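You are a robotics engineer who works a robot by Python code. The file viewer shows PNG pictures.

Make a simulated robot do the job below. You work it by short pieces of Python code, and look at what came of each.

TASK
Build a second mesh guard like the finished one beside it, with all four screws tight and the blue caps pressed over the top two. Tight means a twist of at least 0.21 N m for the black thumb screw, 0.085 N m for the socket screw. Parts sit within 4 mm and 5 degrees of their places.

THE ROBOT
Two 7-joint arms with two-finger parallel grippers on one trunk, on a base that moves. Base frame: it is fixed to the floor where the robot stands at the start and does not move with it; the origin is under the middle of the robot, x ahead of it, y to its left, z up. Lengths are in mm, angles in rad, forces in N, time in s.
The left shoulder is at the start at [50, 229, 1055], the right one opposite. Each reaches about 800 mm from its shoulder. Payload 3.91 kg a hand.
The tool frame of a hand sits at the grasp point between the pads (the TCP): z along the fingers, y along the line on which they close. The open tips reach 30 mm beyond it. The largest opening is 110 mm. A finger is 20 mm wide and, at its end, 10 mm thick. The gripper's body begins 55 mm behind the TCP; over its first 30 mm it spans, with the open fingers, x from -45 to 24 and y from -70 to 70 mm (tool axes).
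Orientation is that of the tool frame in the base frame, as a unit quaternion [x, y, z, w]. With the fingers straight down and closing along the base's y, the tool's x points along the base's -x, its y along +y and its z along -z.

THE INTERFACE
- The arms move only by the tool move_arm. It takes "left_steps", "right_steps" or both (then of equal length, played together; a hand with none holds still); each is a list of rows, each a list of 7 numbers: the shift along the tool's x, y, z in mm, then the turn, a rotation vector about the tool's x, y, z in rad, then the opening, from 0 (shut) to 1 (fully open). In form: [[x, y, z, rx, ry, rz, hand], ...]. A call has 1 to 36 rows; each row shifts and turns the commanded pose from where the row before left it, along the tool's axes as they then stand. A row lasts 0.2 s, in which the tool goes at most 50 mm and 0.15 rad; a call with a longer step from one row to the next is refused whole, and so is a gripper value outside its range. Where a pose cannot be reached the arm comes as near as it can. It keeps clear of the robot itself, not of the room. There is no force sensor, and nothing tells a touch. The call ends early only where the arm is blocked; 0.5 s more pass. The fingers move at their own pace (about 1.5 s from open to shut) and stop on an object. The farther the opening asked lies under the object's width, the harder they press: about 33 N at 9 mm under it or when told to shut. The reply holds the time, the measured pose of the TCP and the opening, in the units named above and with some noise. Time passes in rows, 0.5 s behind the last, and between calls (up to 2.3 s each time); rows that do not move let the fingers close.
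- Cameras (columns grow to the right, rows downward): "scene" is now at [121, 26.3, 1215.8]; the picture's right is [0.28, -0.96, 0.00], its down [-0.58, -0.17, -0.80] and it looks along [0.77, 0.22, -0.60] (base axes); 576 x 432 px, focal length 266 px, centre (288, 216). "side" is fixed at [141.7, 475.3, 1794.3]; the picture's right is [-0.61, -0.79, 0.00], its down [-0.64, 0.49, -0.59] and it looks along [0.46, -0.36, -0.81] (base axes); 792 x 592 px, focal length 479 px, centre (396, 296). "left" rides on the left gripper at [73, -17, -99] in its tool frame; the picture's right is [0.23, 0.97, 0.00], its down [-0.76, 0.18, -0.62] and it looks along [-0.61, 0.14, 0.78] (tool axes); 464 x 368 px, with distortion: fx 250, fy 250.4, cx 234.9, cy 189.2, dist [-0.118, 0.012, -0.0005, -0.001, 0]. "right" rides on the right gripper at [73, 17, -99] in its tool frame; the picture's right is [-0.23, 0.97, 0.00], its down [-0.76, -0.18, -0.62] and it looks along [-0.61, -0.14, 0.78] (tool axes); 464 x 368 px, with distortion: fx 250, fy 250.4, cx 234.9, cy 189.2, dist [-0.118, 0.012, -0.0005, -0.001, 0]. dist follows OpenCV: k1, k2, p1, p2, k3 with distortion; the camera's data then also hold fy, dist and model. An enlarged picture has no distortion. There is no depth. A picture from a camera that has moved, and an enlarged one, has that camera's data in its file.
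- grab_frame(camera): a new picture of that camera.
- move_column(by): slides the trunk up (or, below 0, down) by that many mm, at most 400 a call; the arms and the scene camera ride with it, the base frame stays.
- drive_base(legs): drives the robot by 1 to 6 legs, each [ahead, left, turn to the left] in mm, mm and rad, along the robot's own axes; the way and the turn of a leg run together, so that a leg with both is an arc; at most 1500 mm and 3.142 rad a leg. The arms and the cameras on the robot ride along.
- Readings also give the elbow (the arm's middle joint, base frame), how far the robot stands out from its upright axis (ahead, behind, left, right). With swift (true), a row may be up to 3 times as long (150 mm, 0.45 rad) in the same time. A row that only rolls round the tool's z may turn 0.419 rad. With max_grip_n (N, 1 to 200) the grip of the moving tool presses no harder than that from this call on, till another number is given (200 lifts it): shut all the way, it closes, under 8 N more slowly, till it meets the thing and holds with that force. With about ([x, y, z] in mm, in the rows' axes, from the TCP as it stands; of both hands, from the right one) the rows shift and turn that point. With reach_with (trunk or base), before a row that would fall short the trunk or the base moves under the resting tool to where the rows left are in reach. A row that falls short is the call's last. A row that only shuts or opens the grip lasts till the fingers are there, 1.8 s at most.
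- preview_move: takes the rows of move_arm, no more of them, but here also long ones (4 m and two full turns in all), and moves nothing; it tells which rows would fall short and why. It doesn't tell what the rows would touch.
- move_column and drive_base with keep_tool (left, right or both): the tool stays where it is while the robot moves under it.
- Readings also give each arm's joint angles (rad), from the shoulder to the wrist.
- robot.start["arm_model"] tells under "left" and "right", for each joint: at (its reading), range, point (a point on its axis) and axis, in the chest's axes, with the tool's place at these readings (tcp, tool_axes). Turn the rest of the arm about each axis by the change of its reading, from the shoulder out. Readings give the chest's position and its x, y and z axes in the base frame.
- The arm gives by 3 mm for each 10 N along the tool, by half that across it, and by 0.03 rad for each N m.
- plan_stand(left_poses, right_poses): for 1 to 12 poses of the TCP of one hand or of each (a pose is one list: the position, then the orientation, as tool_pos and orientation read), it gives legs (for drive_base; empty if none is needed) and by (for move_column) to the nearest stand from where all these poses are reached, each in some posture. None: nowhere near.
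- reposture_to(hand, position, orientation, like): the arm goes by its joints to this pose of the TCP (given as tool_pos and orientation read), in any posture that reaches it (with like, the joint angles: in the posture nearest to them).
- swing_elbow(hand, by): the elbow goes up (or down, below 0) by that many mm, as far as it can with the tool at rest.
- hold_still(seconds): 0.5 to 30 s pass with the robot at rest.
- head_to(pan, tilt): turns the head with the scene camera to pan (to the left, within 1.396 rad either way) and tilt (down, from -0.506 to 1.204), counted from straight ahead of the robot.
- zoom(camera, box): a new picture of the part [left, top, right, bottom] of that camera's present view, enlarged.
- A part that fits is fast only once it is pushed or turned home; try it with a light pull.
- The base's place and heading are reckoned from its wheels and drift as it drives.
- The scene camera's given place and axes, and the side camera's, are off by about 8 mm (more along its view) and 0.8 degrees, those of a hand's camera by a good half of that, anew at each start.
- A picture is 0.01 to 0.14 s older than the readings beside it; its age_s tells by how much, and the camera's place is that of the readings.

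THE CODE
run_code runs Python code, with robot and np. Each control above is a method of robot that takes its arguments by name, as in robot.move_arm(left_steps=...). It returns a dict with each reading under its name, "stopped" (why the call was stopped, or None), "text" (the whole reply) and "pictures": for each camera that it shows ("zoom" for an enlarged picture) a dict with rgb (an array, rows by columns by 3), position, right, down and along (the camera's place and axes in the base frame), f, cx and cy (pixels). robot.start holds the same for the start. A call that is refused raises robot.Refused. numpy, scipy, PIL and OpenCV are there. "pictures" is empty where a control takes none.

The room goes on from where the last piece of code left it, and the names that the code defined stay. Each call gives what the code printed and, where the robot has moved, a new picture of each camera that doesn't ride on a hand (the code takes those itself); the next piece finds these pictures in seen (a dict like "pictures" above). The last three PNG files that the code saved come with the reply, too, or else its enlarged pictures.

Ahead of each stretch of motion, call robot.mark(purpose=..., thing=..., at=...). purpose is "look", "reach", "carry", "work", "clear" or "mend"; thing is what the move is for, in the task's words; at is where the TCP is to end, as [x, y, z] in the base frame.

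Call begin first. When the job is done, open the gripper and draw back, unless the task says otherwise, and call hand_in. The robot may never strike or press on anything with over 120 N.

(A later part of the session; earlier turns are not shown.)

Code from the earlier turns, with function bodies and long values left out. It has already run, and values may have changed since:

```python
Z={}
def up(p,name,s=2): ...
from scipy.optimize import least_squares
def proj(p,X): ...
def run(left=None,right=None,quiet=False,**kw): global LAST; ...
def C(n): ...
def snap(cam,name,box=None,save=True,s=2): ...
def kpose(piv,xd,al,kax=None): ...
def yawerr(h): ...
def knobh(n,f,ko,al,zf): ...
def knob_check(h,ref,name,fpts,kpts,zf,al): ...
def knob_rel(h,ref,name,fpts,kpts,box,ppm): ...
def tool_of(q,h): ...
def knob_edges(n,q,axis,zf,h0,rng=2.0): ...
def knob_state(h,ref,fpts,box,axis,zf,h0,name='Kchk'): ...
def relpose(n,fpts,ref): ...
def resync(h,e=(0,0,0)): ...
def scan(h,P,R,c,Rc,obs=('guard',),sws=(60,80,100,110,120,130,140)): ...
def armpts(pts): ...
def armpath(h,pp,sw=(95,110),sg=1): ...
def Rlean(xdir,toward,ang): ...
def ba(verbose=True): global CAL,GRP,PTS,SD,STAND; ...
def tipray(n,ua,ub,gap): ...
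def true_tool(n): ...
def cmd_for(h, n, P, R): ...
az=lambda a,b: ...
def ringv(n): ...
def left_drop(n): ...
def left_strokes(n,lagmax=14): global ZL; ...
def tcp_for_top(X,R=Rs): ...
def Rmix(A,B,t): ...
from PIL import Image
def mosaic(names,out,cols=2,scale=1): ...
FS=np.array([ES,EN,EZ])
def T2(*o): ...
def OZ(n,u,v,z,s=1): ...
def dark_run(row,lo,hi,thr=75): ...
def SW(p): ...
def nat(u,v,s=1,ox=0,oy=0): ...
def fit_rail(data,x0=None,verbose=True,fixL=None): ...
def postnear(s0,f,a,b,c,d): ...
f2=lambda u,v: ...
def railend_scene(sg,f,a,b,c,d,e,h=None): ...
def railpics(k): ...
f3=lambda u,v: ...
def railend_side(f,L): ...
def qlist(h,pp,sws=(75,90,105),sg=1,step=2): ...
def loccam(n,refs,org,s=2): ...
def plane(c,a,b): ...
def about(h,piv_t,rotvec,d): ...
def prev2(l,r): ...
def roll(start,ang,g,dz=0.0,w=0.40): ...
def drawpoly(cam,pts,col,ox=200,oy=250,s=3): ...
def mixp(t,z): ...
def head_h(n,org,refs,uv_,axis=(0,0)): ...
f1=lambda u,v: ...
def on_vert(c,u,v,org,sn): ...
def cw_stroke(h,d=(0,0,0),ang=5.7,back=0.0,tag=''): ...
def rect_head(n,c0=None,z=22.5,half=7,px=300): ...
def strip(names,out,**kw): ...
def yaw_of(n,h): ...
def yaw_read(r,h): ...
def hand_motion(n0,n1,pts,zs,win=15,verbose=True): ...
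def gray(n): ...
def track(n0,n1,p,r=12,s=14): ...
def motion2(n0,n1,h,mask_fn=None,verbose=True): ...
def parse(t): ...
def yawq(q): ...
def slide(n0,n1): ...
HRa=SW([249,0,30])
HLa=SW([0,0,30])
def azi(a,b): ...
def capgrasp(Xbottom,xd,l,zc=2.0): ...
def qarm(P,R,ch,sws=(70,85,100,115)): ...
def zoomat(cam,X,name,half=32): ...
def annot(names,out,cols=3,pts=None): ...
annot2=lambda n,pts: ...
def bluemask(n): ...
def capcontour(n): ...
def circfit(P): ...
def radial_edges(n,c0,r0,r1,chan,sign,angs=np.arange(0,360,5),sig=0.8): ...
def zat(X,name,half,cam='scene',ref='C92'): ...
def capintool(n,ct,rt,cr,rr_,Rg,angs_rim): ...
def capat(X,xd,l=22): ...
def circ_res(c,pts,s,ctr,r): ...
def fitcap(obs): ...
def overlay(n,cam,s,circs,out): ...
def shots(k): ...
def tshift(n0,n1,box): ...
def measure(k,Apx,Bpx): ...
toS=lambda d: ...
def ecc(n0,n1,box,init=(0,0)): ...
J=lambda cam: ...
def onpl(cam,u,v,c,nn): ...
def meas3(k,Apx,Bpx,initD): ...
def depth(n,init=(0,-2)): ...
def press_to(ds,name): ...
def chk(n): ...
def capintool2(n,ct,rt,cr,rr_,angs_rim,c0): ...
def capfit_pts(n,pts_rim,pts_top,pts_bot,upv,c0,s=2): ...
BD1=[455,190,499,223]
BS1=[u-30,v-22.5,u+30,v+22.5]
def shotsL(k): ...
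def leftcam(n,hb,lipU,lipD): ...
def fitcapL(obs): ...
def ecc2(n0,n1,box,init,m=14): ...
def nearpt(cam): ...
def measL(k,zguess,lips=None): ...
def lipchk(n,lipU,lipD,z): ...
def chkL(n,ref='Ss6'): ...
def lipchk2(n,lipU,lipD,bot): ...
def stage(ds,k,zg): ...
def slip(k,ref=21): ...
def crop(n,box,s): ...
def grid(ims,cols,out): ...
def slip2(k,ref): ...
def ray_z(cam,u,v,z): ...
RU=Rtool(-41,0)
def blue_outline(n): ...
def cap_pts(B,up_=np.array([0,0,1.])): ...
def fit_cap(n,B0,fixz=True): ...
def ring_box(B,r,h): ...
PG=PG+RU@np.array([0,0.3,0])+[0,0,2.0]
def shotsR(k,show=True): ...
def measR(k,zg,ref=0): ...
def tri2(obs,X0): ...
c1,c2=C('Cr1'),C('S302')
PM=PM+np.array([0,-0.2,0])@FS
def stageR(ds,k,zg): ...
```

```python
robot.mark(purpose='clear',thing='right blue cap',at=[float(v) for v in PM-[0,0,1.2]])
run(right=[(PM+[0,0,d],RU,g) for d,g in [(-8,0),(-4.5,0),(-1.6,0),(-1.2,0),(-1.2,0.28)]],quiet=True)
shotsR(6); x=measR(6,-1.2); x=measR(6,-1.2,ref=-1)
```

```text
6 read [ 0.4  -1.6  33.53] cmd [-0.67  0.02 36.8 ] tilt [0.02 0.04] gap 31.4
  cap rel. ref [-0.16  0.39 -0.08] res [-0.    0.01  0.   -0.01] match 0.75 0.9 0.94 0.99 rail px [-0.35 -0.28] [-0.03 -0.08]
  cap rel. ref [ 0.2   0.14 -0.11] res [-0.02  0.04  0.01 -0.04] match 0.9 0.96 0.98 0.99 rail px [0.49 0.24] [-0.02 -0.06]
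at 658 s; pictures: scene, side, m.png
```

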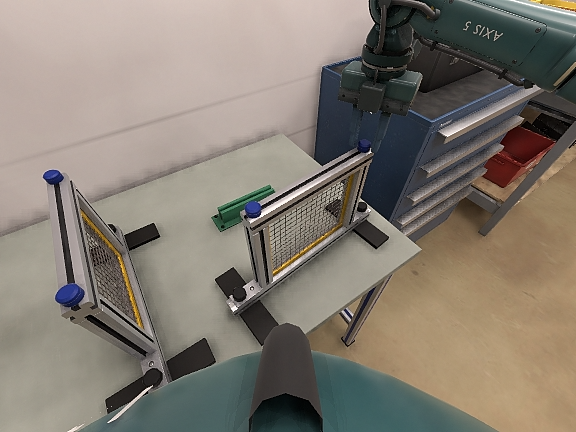

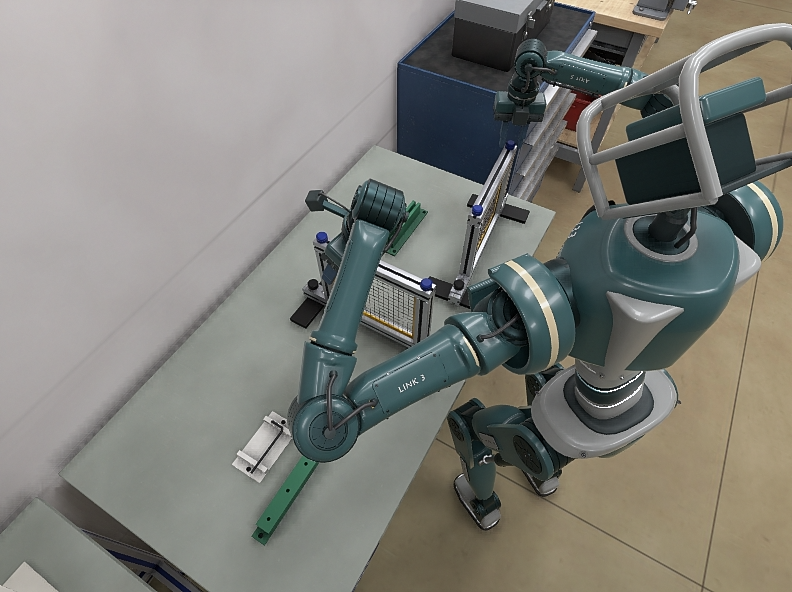

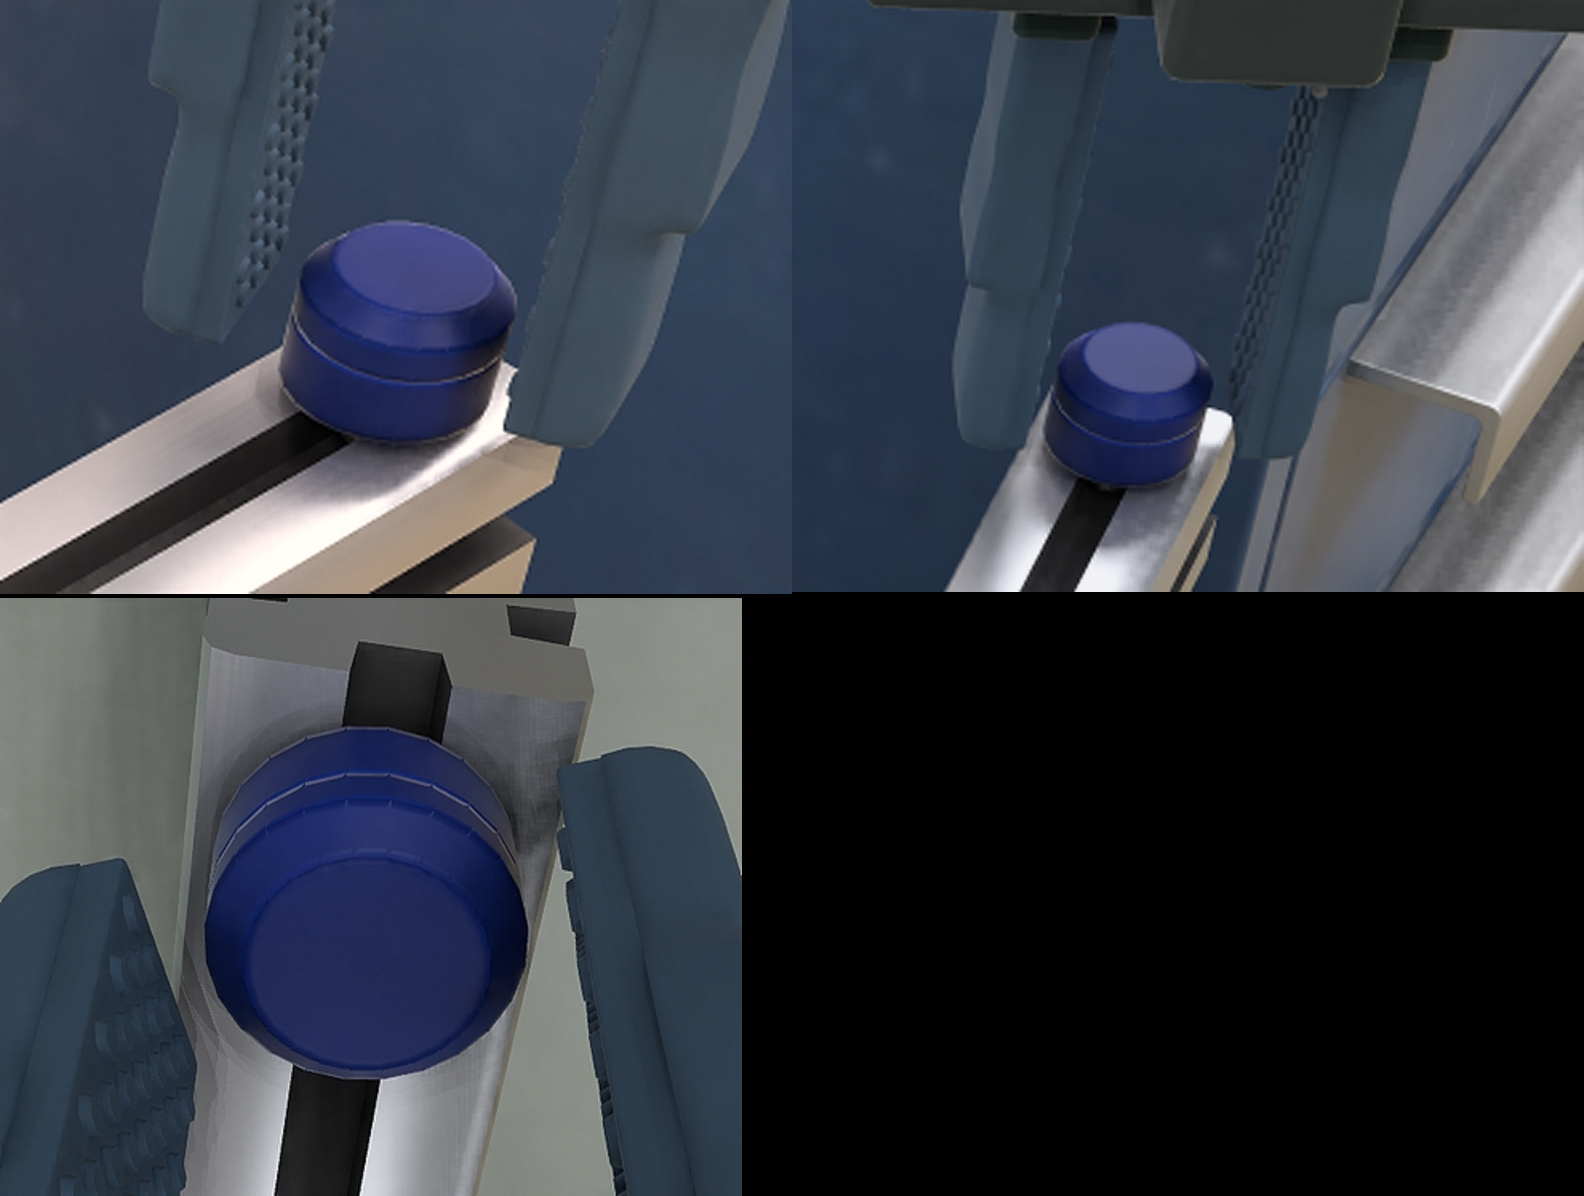

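```python
robot.mark(purpose='work',thing='right blue cap',at=[float(v) for v in PM+[0,0,0.6]])
Pq=PM+[0,0,-1.2]+0.2*RU[:,1]
run(right=[(Pq,RU,0.0)],quiet=True,max_grip_n=4)
shotsR(7); measR(7,0)
def rel(k,ref):
    print('   side: finger px',ecc2('Sr%d'%ref,'Sr%d'%k,(440,260,560,400),(0,-3),m=14)[0].round(1),'cap px',ecc2('Sr%d'%ref,'Sr%d'%k,(295,315,400,470),(0,-3),m=14)[0].round(1),'body px',ecc2('Sr%d'%ref,'Sr%d'%k,(380,50,600,110),(0,-3),m=14)[0].round(1))
run(right=[(Pq+[0,0,d],RU,0.0) for d in (0.5,1.0)],quiet=True)
shotsR(8); measR(8,0); rel(8,7)
```

```text
7 read [-1.3  -0.27 33.83] cmd [-0.6  -0.17 36.8 ] tilt [0.16 0.12] gap 23.1
  cap rel. ref [-0.26  0.6  -0.2 ] res [-0.02  0.04  0.01 -0.05] match 0.82 0.89 0.98 0.99 rail px [-1.52  0.2 ] [-0.04 -0.11]
8 read [-1.2  -0.25 34.36] cmd [-0.6  -0.17 37.8 ] tilt [0.18 0.13] gap 23.1
  cap rel. ref [-0.15  0.6   0.21] res [-0.03  0.05  0.01 -0.06] match 0.82 0.89 0.98 0.99 rail px [-1.12 -0.16] [-0.04 -0.11]
   side: finger px [ 0.1 -1. ] cap px [ 0.5 -2.6] body px [ 0.4 -3. ]
at 659 s; pictures: scene, side, m.png
```

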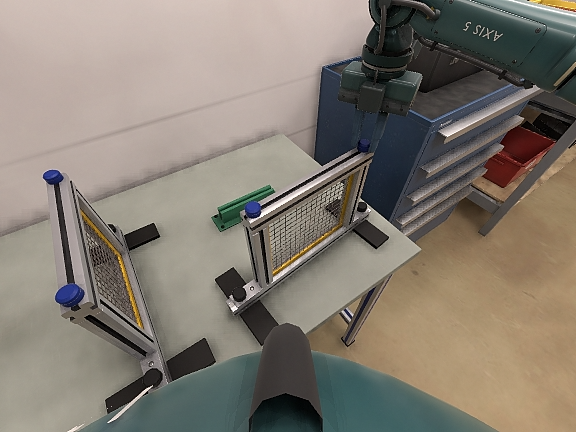

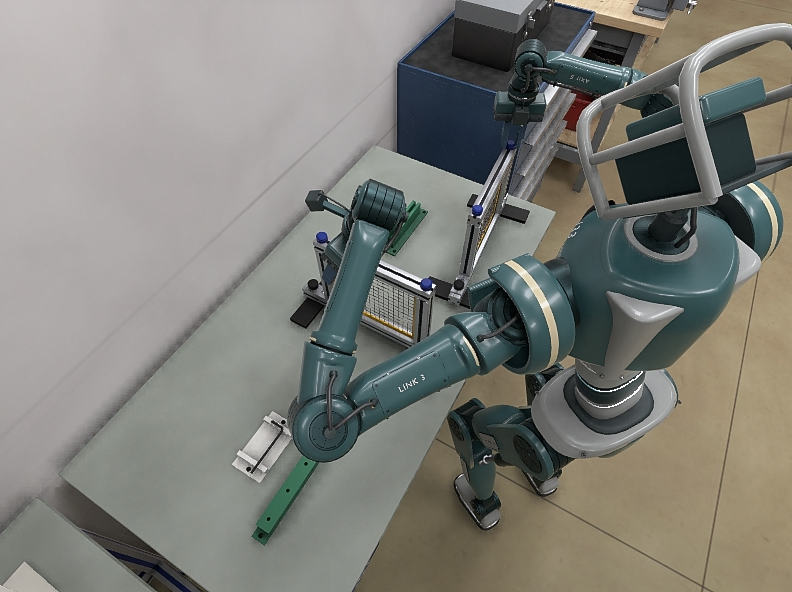

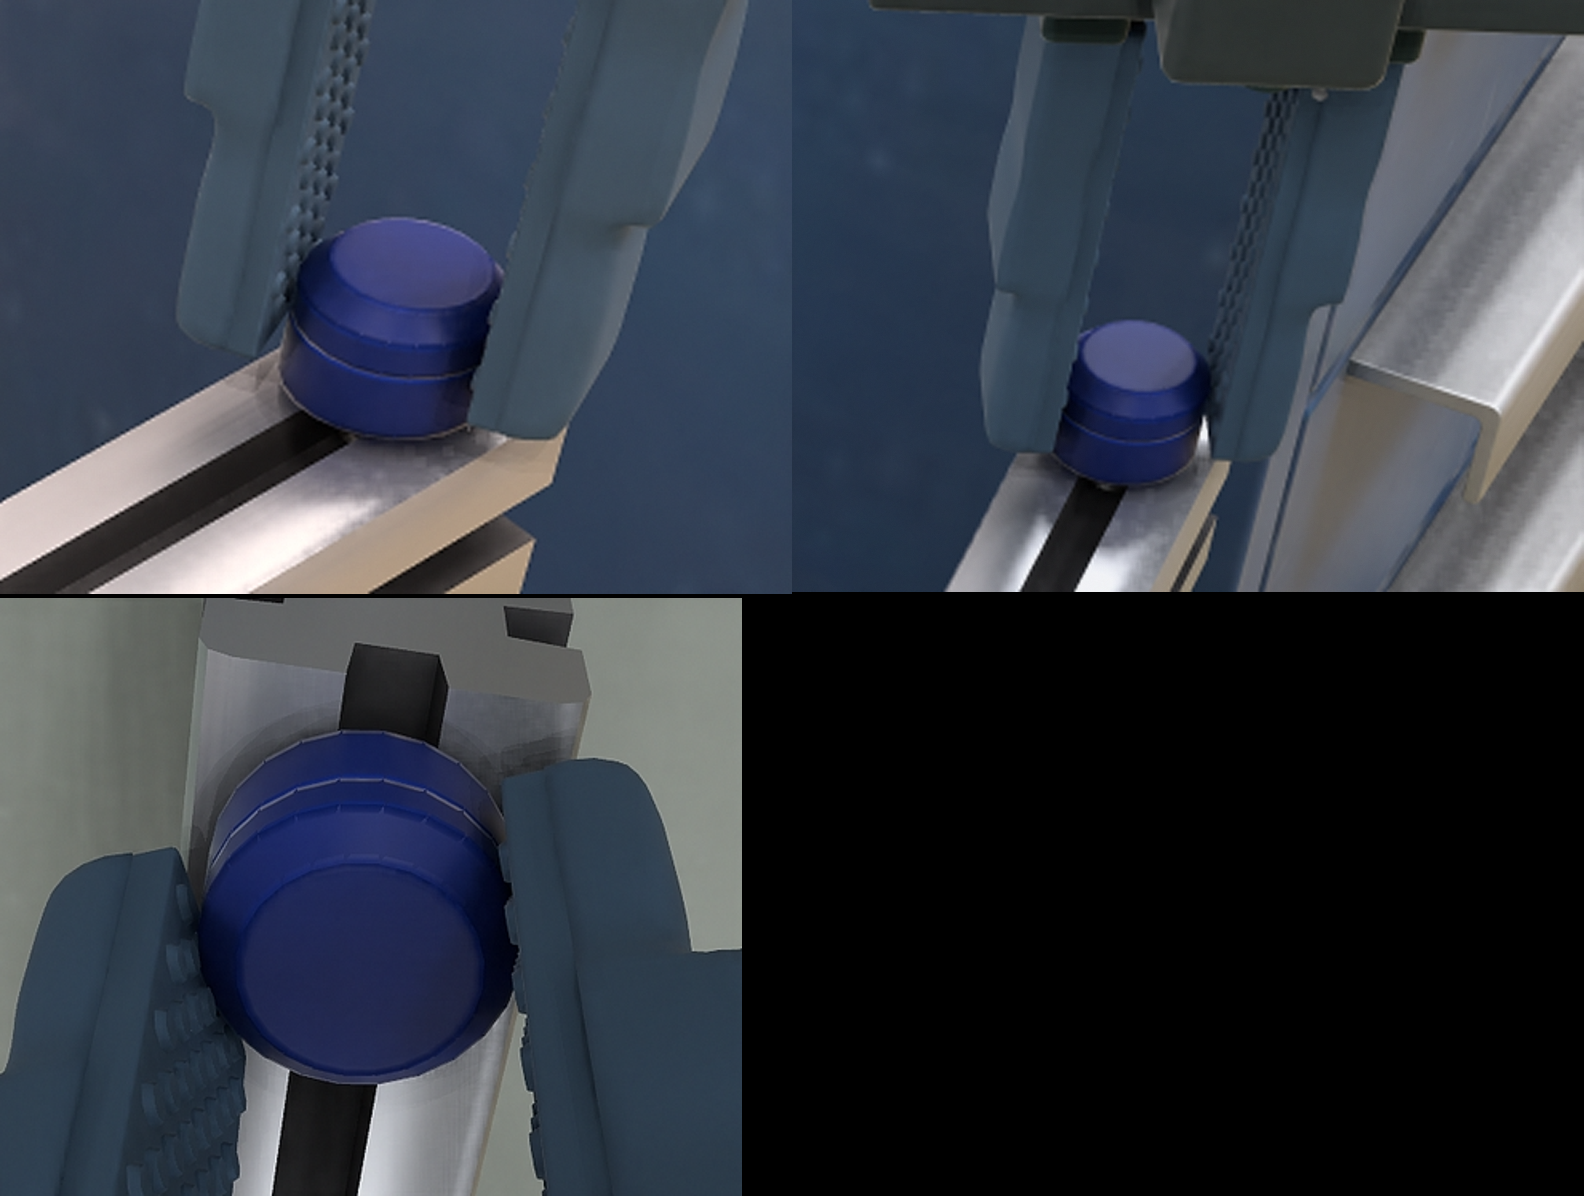

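```python
grid([crop('Cs0',(150,190,370,380),4),crop('Ss0',(230,320,480,520),4)],2,'m.png')
grid([crop('Cs28',(150,130,370,380),4),crop('Ss28',(230,250,510,520),4)],2,'m2.png')
```

```text
at 659 s; pictures: m.png
```

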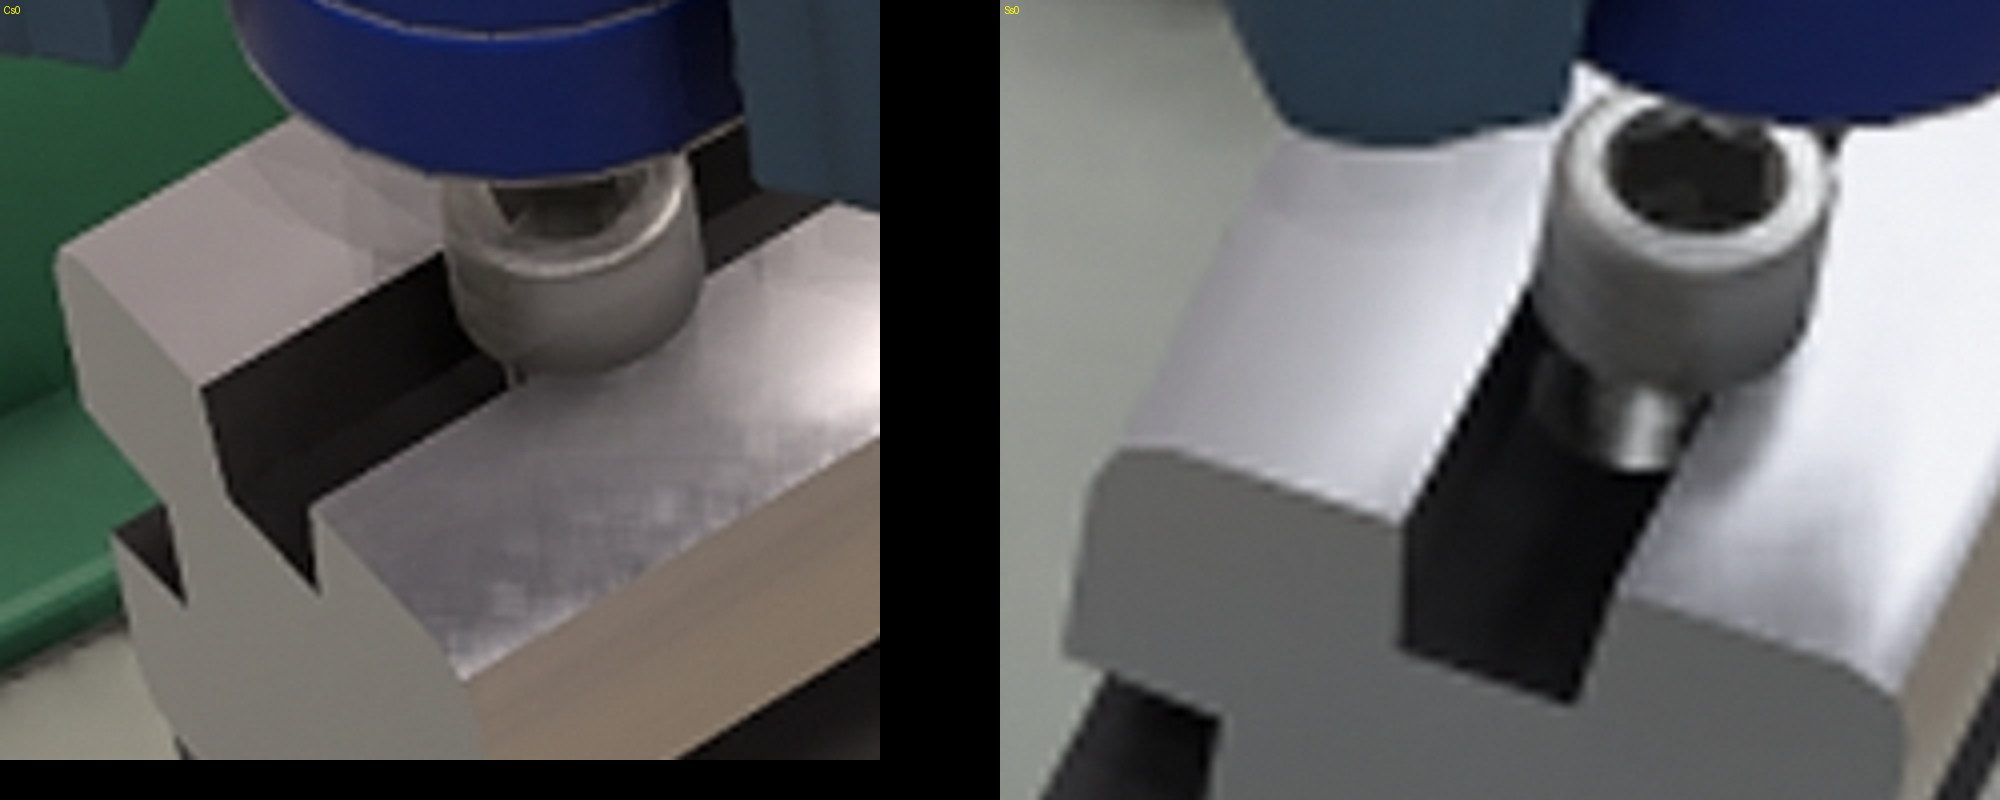

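View m2.png

```text
The path m2.png is not an absolute path, it should start with `/`. Maybe you meant /m2.png?
```

```python
import os; print(os.getcwd())
grid([crop('Cs28',(150,130,370,380),4),crop('Ss28',(260,250,510,520),4)],2,'m3.png')
```

```text
/workdir/runs/start0
at 659 s; pictures: m3.png
```

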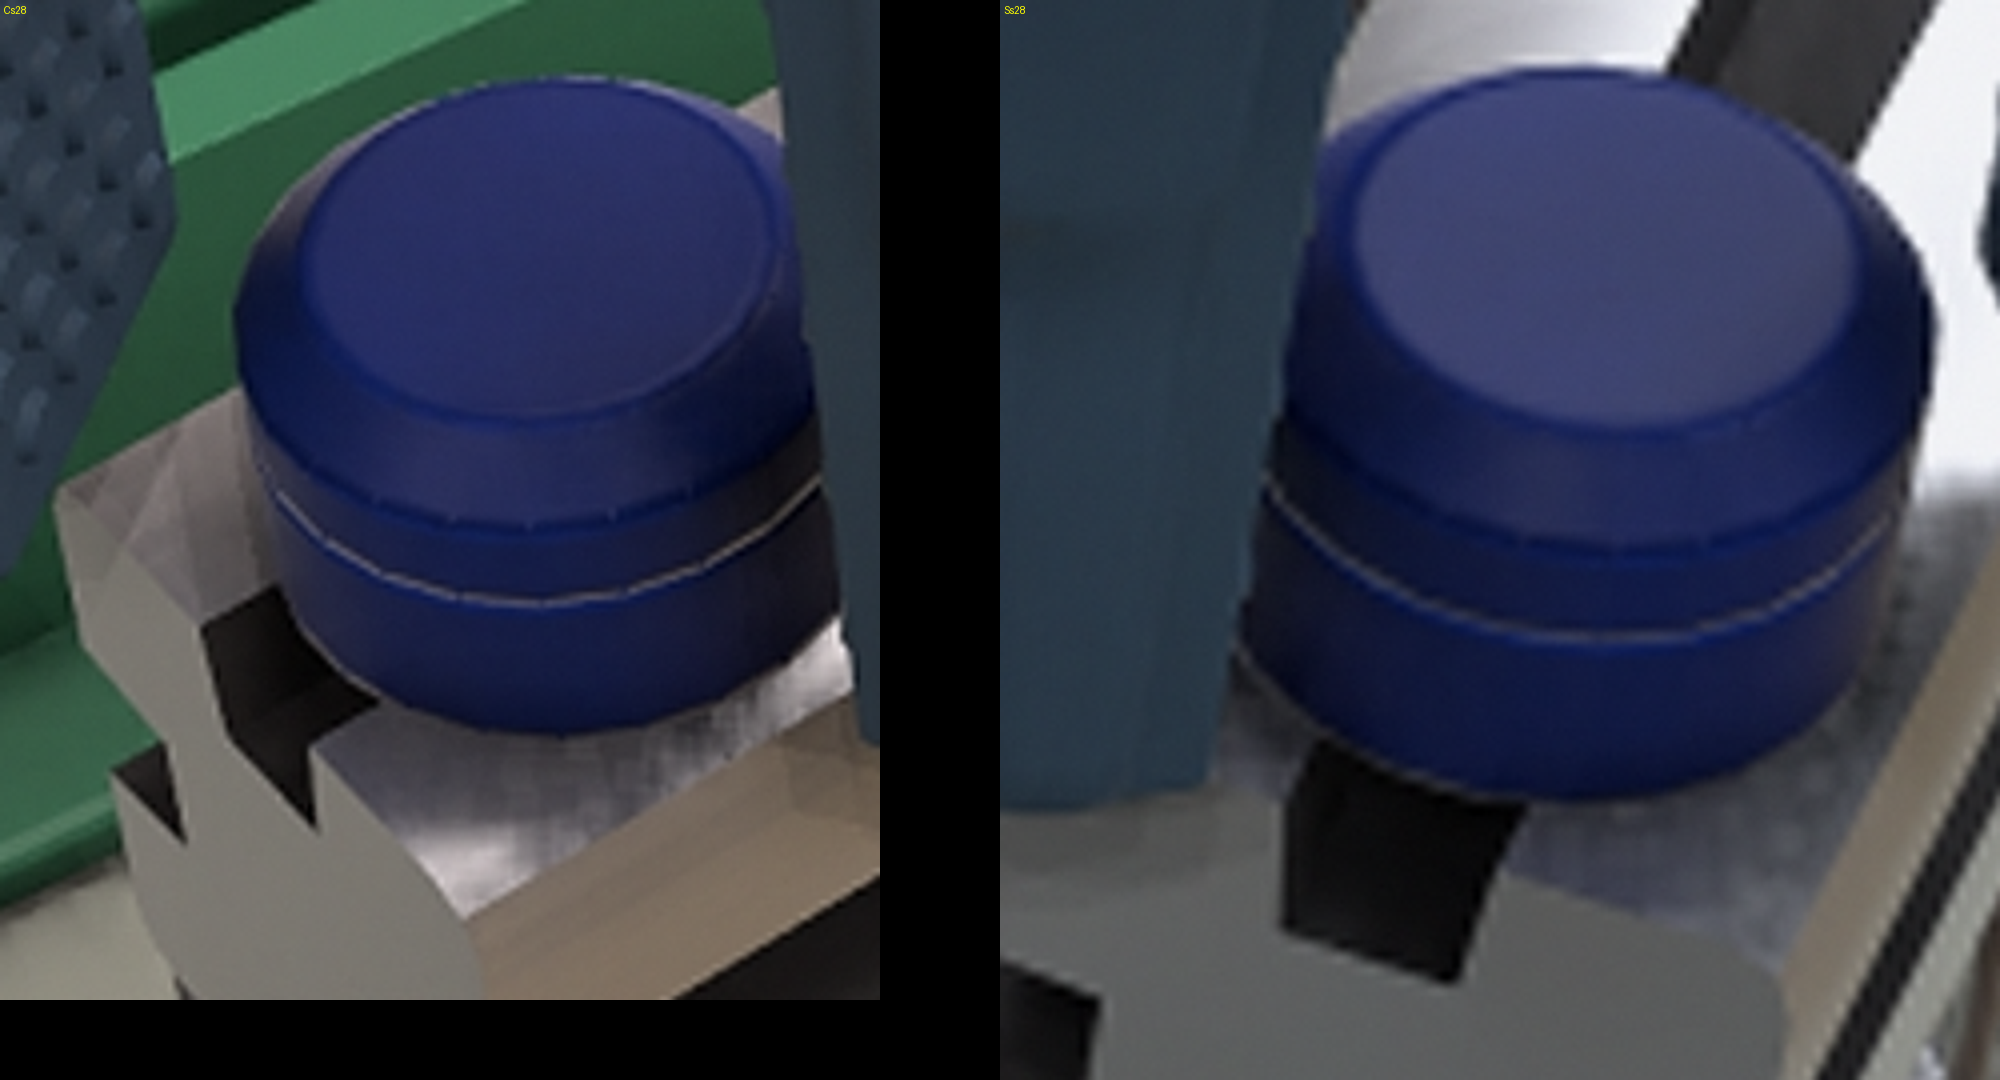

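```python
a,b=C('Cs0'),C('Ss0')
f=lambda o,p:(o[0]+p[0]/4,o[1]+p[1]/4)
Lf,_=tri2([(a,f((150,190),(202,387))),(b,f((230,320),(402,524)))],HLa)
Ln,e=tri2([(a,f((150,190),(313,508))),(b,f((230,320),(617,596)))],HLa)
Hd,e2=tri2([(a,f((150,190),(566,187))),(b,f((230,320),(697,168)))],HLa)
Cp,e3=tri2([(a,f((150,130),(539,249))),(b,f((260,250),(606,250)))],HLa)
mid=(Lf+Ln)/2
print('slot width',(FS@(Lf-Ln)).round(2),'head',(FS@(Hd-mid)).round(2),'cap',(FS@(Cp-mid)).round(2),e.round(1),e2.round(1),e3.round(1))
```

```text
slot width [0.11 7.87 0.06] head [14.42 -1.08  6.01] cap [14.61 -0.64 15.29] [ 0.1 -1.1  0.3  1. ] [ 0.2 -2.7  0.6  2.4] [ 0.1 -1.4  0.3  1.2]
at 659 s; pictures: none, as the robot has not moved
```

```python
def onz(c,uv,z,X0):
    so=least_squares(lambda x:proj(c,np.r_[x,z])[0]-np.array(uv),X0[:2]); return np.r_[so.x,z]
z0=HLa[2]
for c,lf,ln,hd,cp in ((a,f((150,190),(202,387)),f((150,190),(313,508)),f((150,190),(566,187)),f((150,130),(539,249))),(b,f((230,320),(402,524)),f((230,320),(617,596)),f((230,320),(697,168)),f((260,250),(606,250)))):
    m_=(onz(c,lf,z0,HLa)+onz(c,ln,z0,HLa))/2
    for hz,cz in ((6,15),(6,15.5),(5.6,14.5)):
        print('left head',(FS@(onz(c,hd,z0+hz,HLa)-m_)).round(2),'cap',(FS@(onz(c,cp,z0+cz,HLa)-m_)).round(2))
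for c,ln,hd,cp in ((c1,(361.5,260.75),(279.5,253),(301.2,194.6)),(c2,(382,397.4),(329.6,416),(349.25,358))):
    m_=onz(c,ln,z0,HRa)+np.array([0,4,0])@FS
    for hz,cz in ((6,16.5),(5.6,16.1)):
        print('right head',(FS@(onz(c,hd,z0+hz,HRa)-m_)).round(2),'cap',(FS@(onz(c,cp,z0+cz,HRa)-m_)).round(2))
# overlay on the left cap
def overlay(n,rings,box,s=5):
    from PIL import ImageDraw
    im=Image.fromarray(Z[n]['rgb']).crop(box); im=im.resize((im.width*s,im.height*s),Image.BICUBIC); d=ImageDraw.Draw(im); c=C(n)
    t=np.linspace(0,2*np.pi,48)
    for B,r,h,col in rings:
        for u,v in proj(c,B+np.c_[r*np.cos(t),r*np.sin(t),np.full(48,h)]): d.ellipse([(u-box[0])*s-1.5,(v-box[1])*s-1.5,(u-box[0])*s+1.5,(v-box[1])*s+1.5],fill=col)
    return im
snap('side','SL9',BD1,save=False); snap('scene','CL9',BS1,save=False)
grid([crop('CL9',(170,130,390,340),4),crop('SL9',(290,250,520,490),4)],2,'m.png')
```

```text
left head [14.21 -1.31  6.  ] cap [14.69 -0.43 15.  ]
left head [14.21 -1.31  6.  ] cap [14.47 -0.85 15.5 ]
left head [14.39 -0.99  5.6 ] cap [14.92 -0.01 14.5 ]
left head [14.65 -0.95  6.  ] cap [14.93 -0.58 15.  ]
left head [14.65 -0.95  6.  ] cap [14.41 -0.68 15.5 ]
left head [15.06 -0.87  5.6 ] cap [15.45 -0.48 14.5 ]
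right head [-16.06   0.73   6.  ] cap [-15.25  -0.01  16.5 ]
right head [-15.54   1.06   5.6 ] cap [-14.71   0.33  16.1 ]
right head [-16.05   0.97   6.  ] cap [-15.33   0.16  16.5 ]
right head [-15.51   1.05   5.6 ] cap [-14.78   0.24  16.1 ]
at 659 s; pictures: m.png
```

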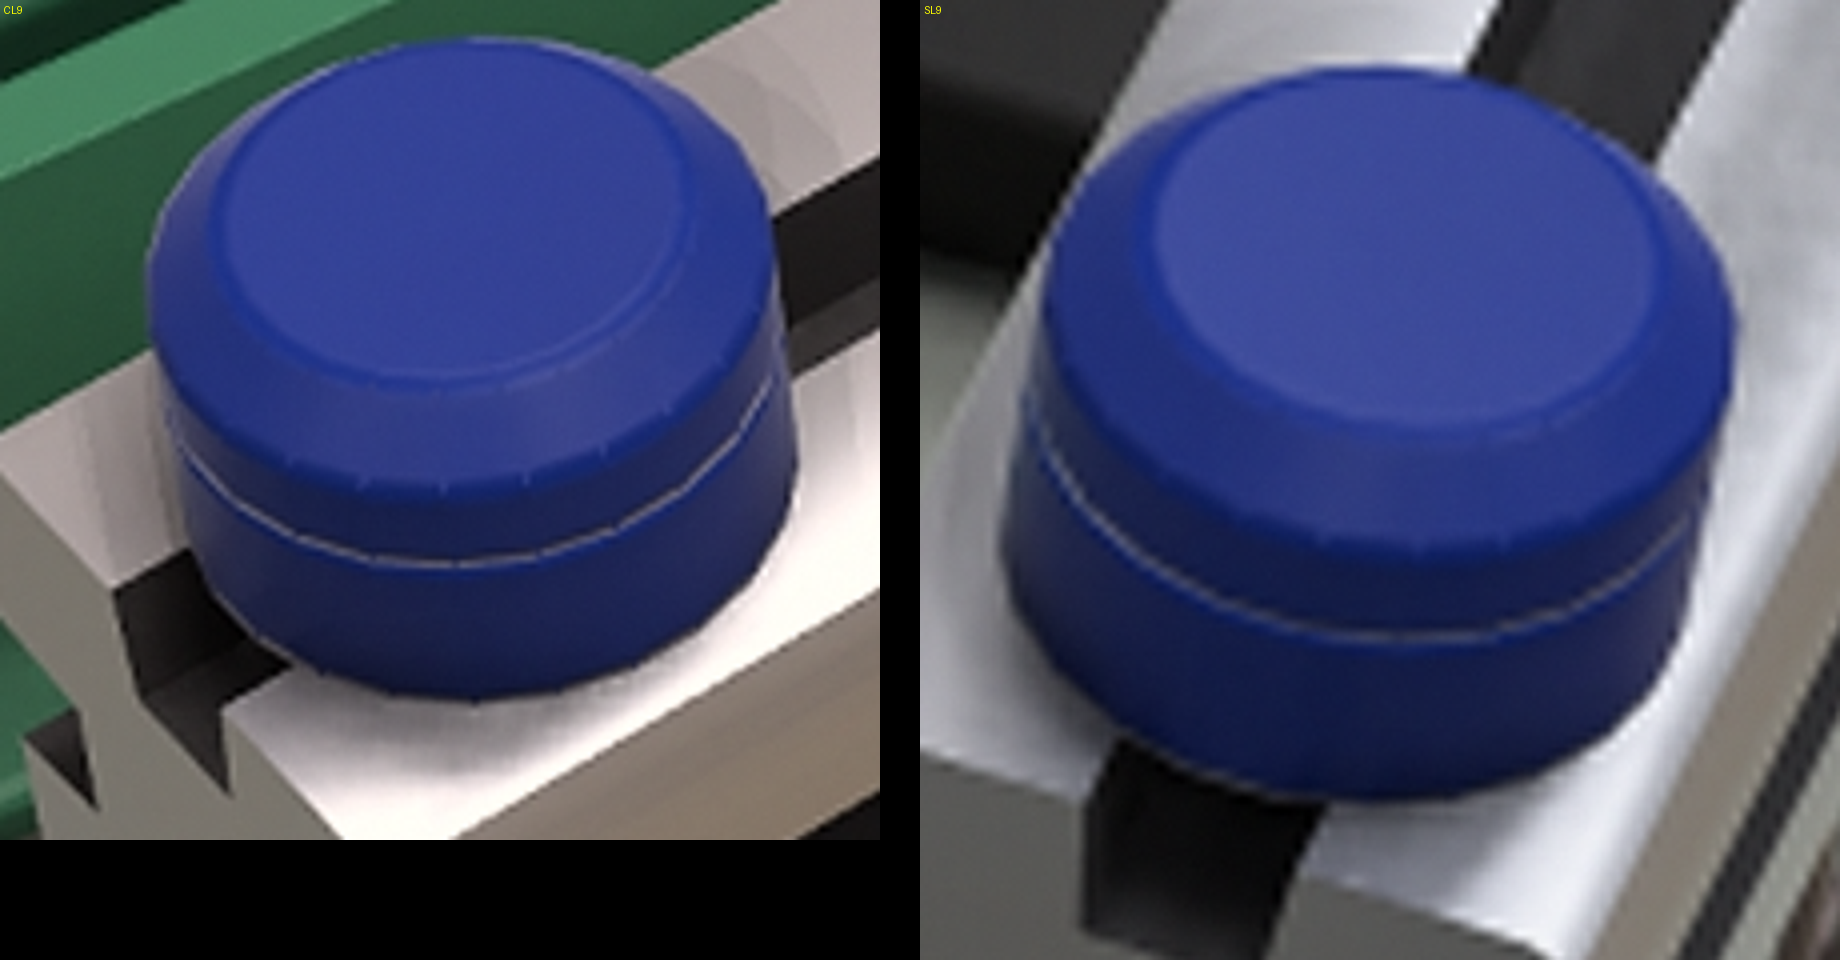

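```python
snap('scene','Cj1',[352,148,384,172],save=False); snap('scene','Cj2',[236,208,276,238],save=False); snap('scene','Cj3',[55,298,115,343],save=False)
snap('side','Sj2',[462,205,494,229],save=False)
mosaic(['Cj1','Cj2','Cj3'],'m.png',cols=2,scale=1.6)
up(Z['Sj2'],'a.png',1)
```

```text
at 659 s; pictures: m.png, a.png
```

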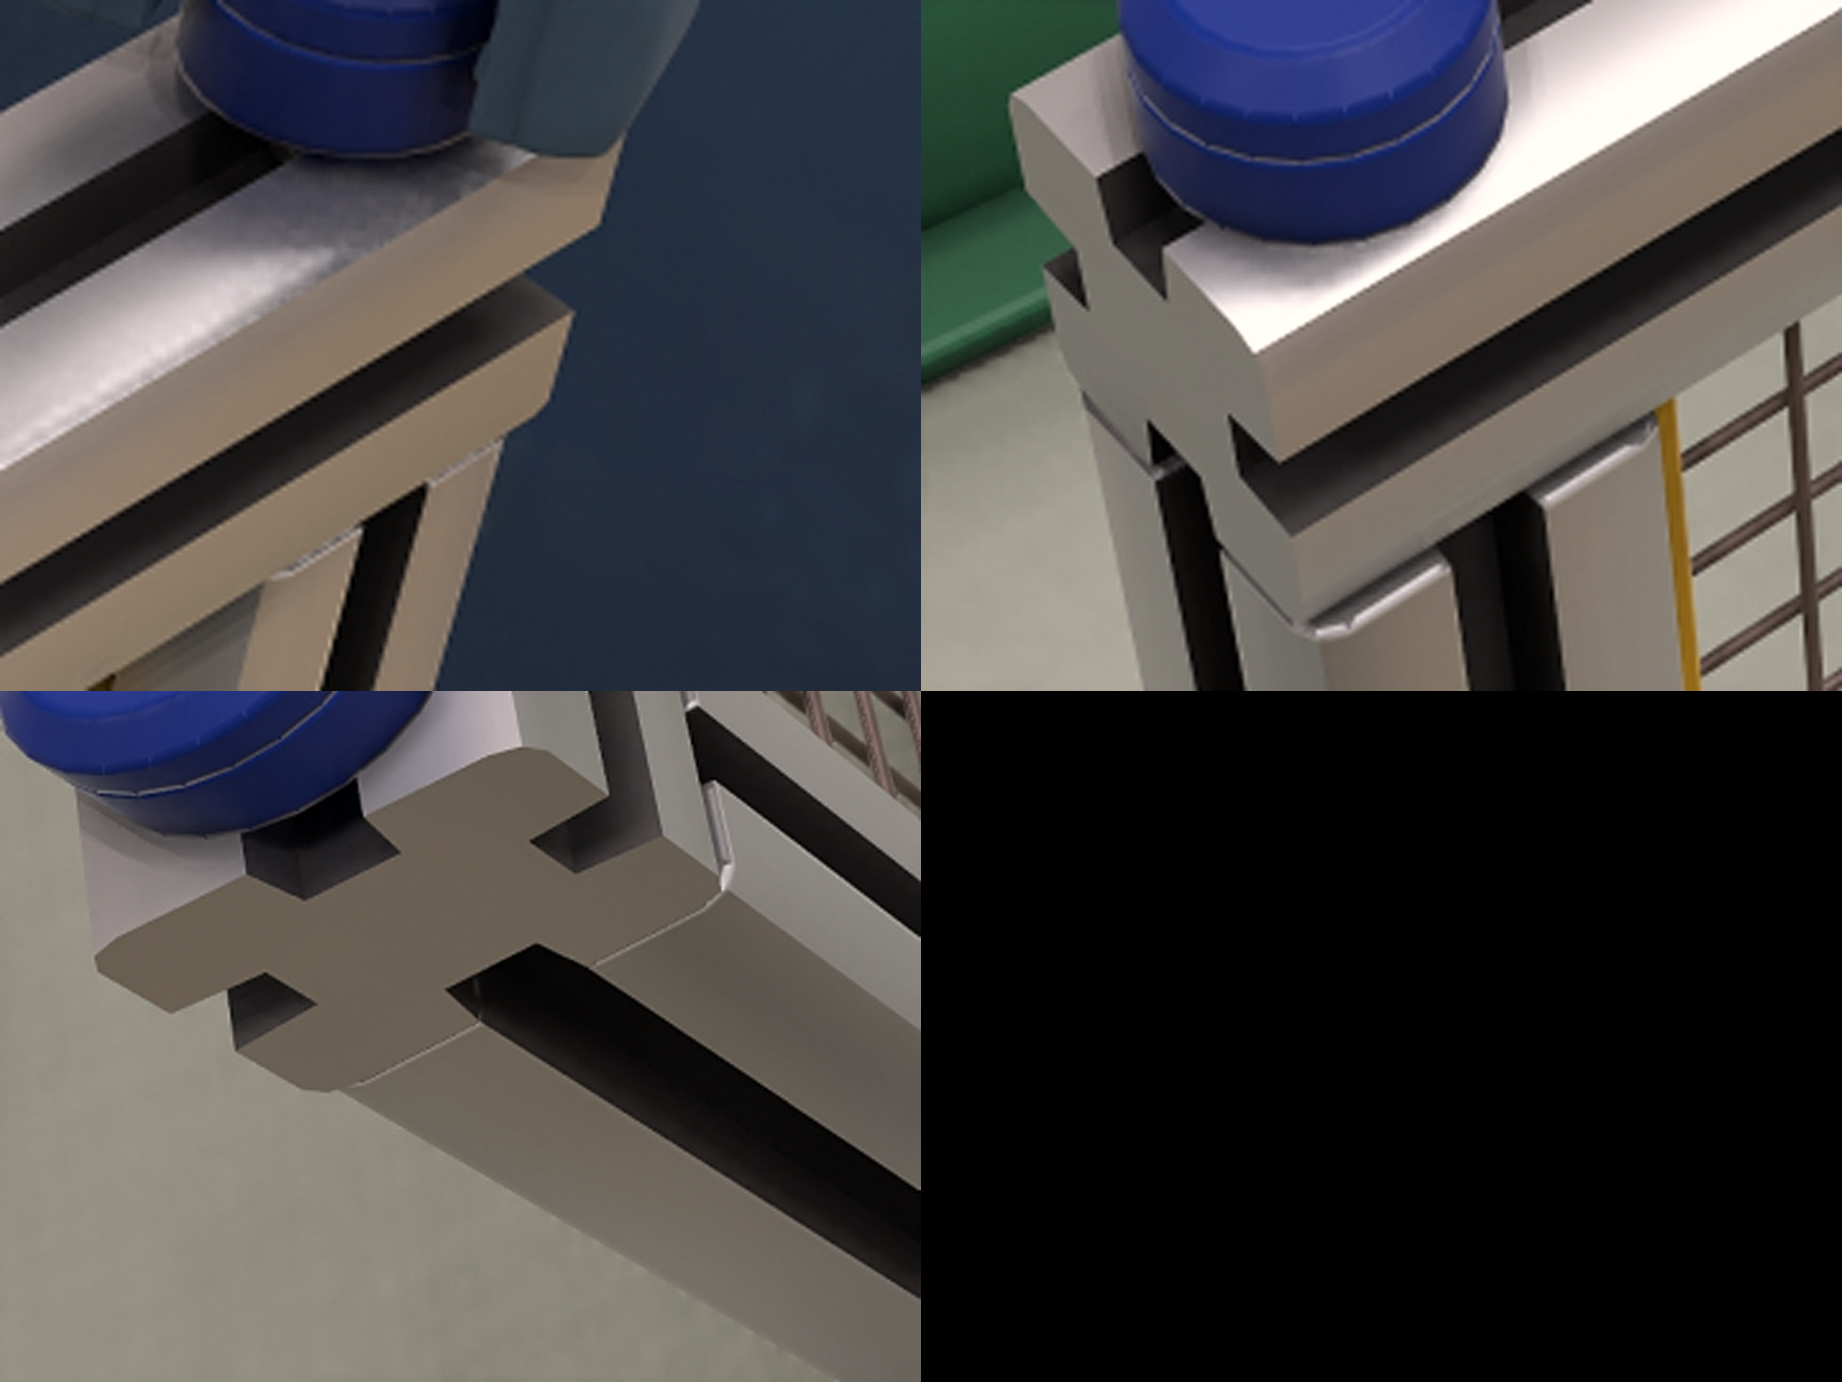

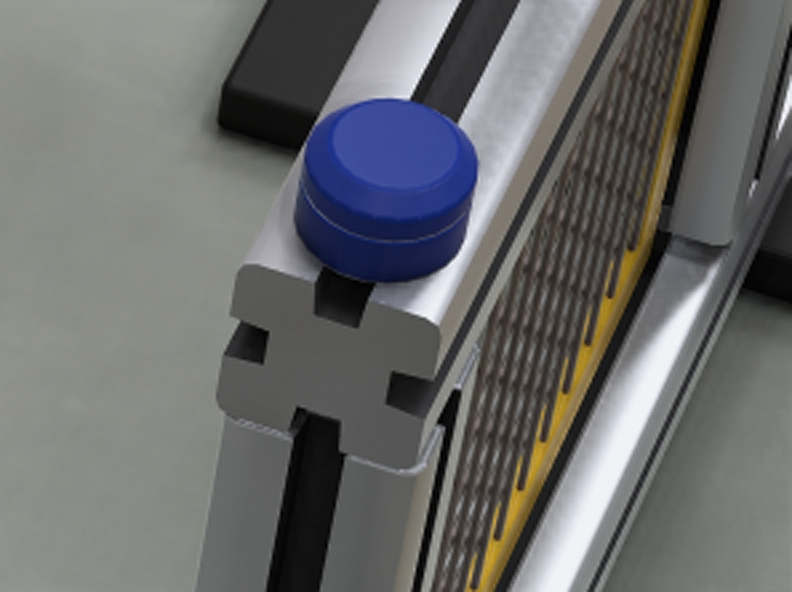

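```python
from scipy.ndimage import map_coordinates
def rect(n,O,srng,zrng,nn=-15.0,res=0.05):
    c=C(n); ss=np.arange(*srng,res); zz=np.arange(zrng[1],zrng[0],-res)
    S,ZZ=np.meshgrid(ss,zz); X=O+np.c_[S.ravel(),np.full(S.size,nn),ZZ.ravel()]@FS
    uv=proj(c,X); im=np.stack([map_coordinates(Z[n]['rgb'][...,k].astype(float),[uv[:,1],uv[:,0]],order=1).reshape(S.shape) for k in range(3)],-1)
    return im,ss,zz
imR,sR,zR=rect('Cj1',HRa,(-22,22),(-40,-12)); imL,sL,zL=rect('Cj2',HLa,(-22,22),(-40,-12))
grid([Image.fromarray(imL.clip(0,255).astype(np.uint8)),Image.fromarray(imR.clip(0,255).astype(np.uint8))],2,'m.png')
import matplotlib
```

```text
Traceback (most recent call last):
  File "code342", line 9, in <module>
    import matplotlib
ModuleNotFoundError: No module named 'matplotlib'
at 659 s; pictures: m.png
```

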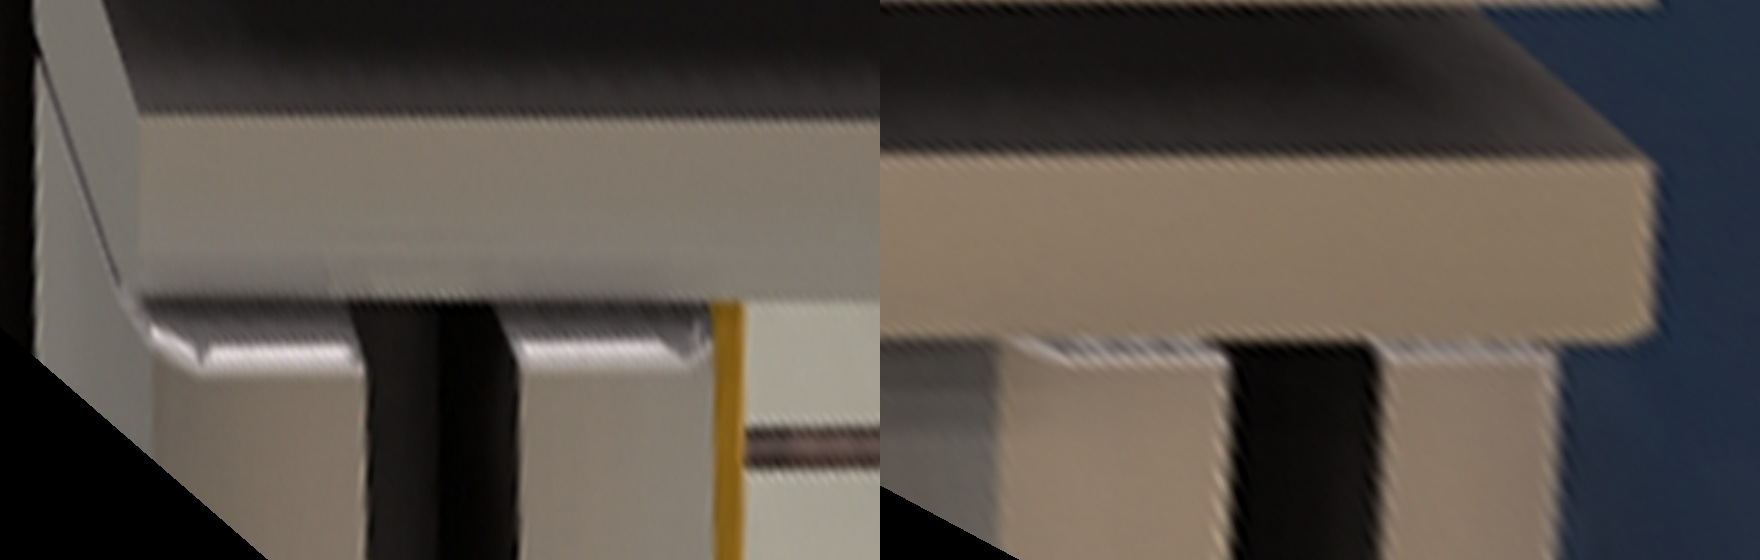

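```python
robot.mark(purpose='mend',thing='right blue cap',at=[float(v) for v in PM+[0,0,6]])
# fingers 1 mm lower on the cap than before: cap z = d + 0.4
run(right=[(Pq+[0,0,1.0],RU,0.0)],quiet=True,max_grip_n=200)
run(right=[(PM+[0,0,d],RU,0.0) for d in (2,6,11,15,17,17,14,10,7.5,6,5.8)],quiet=True)
shotsR(9); x=measR(9,6.2); print('slip',ecc2('Rr0','Rr9',(330,200,580,420),(0,0),m=30))
```

```text
9 read [-0.18  1.22 41.51] cmd [-0.67  0.02 43.8 ] tilt [0.08 0.07] gap 22.4
  cap rel. ref [-0.1   0.97  7.48] res [ 0.   -0.01 -0.    0.01] match 0.81 0.9 0.98 0.98 rail px [-1.26 -0.2 ] [-0.05 -0.13]
slip (array([0., 0.]), 0.95)
at 662 s; pictures: scene, side, m.png
```

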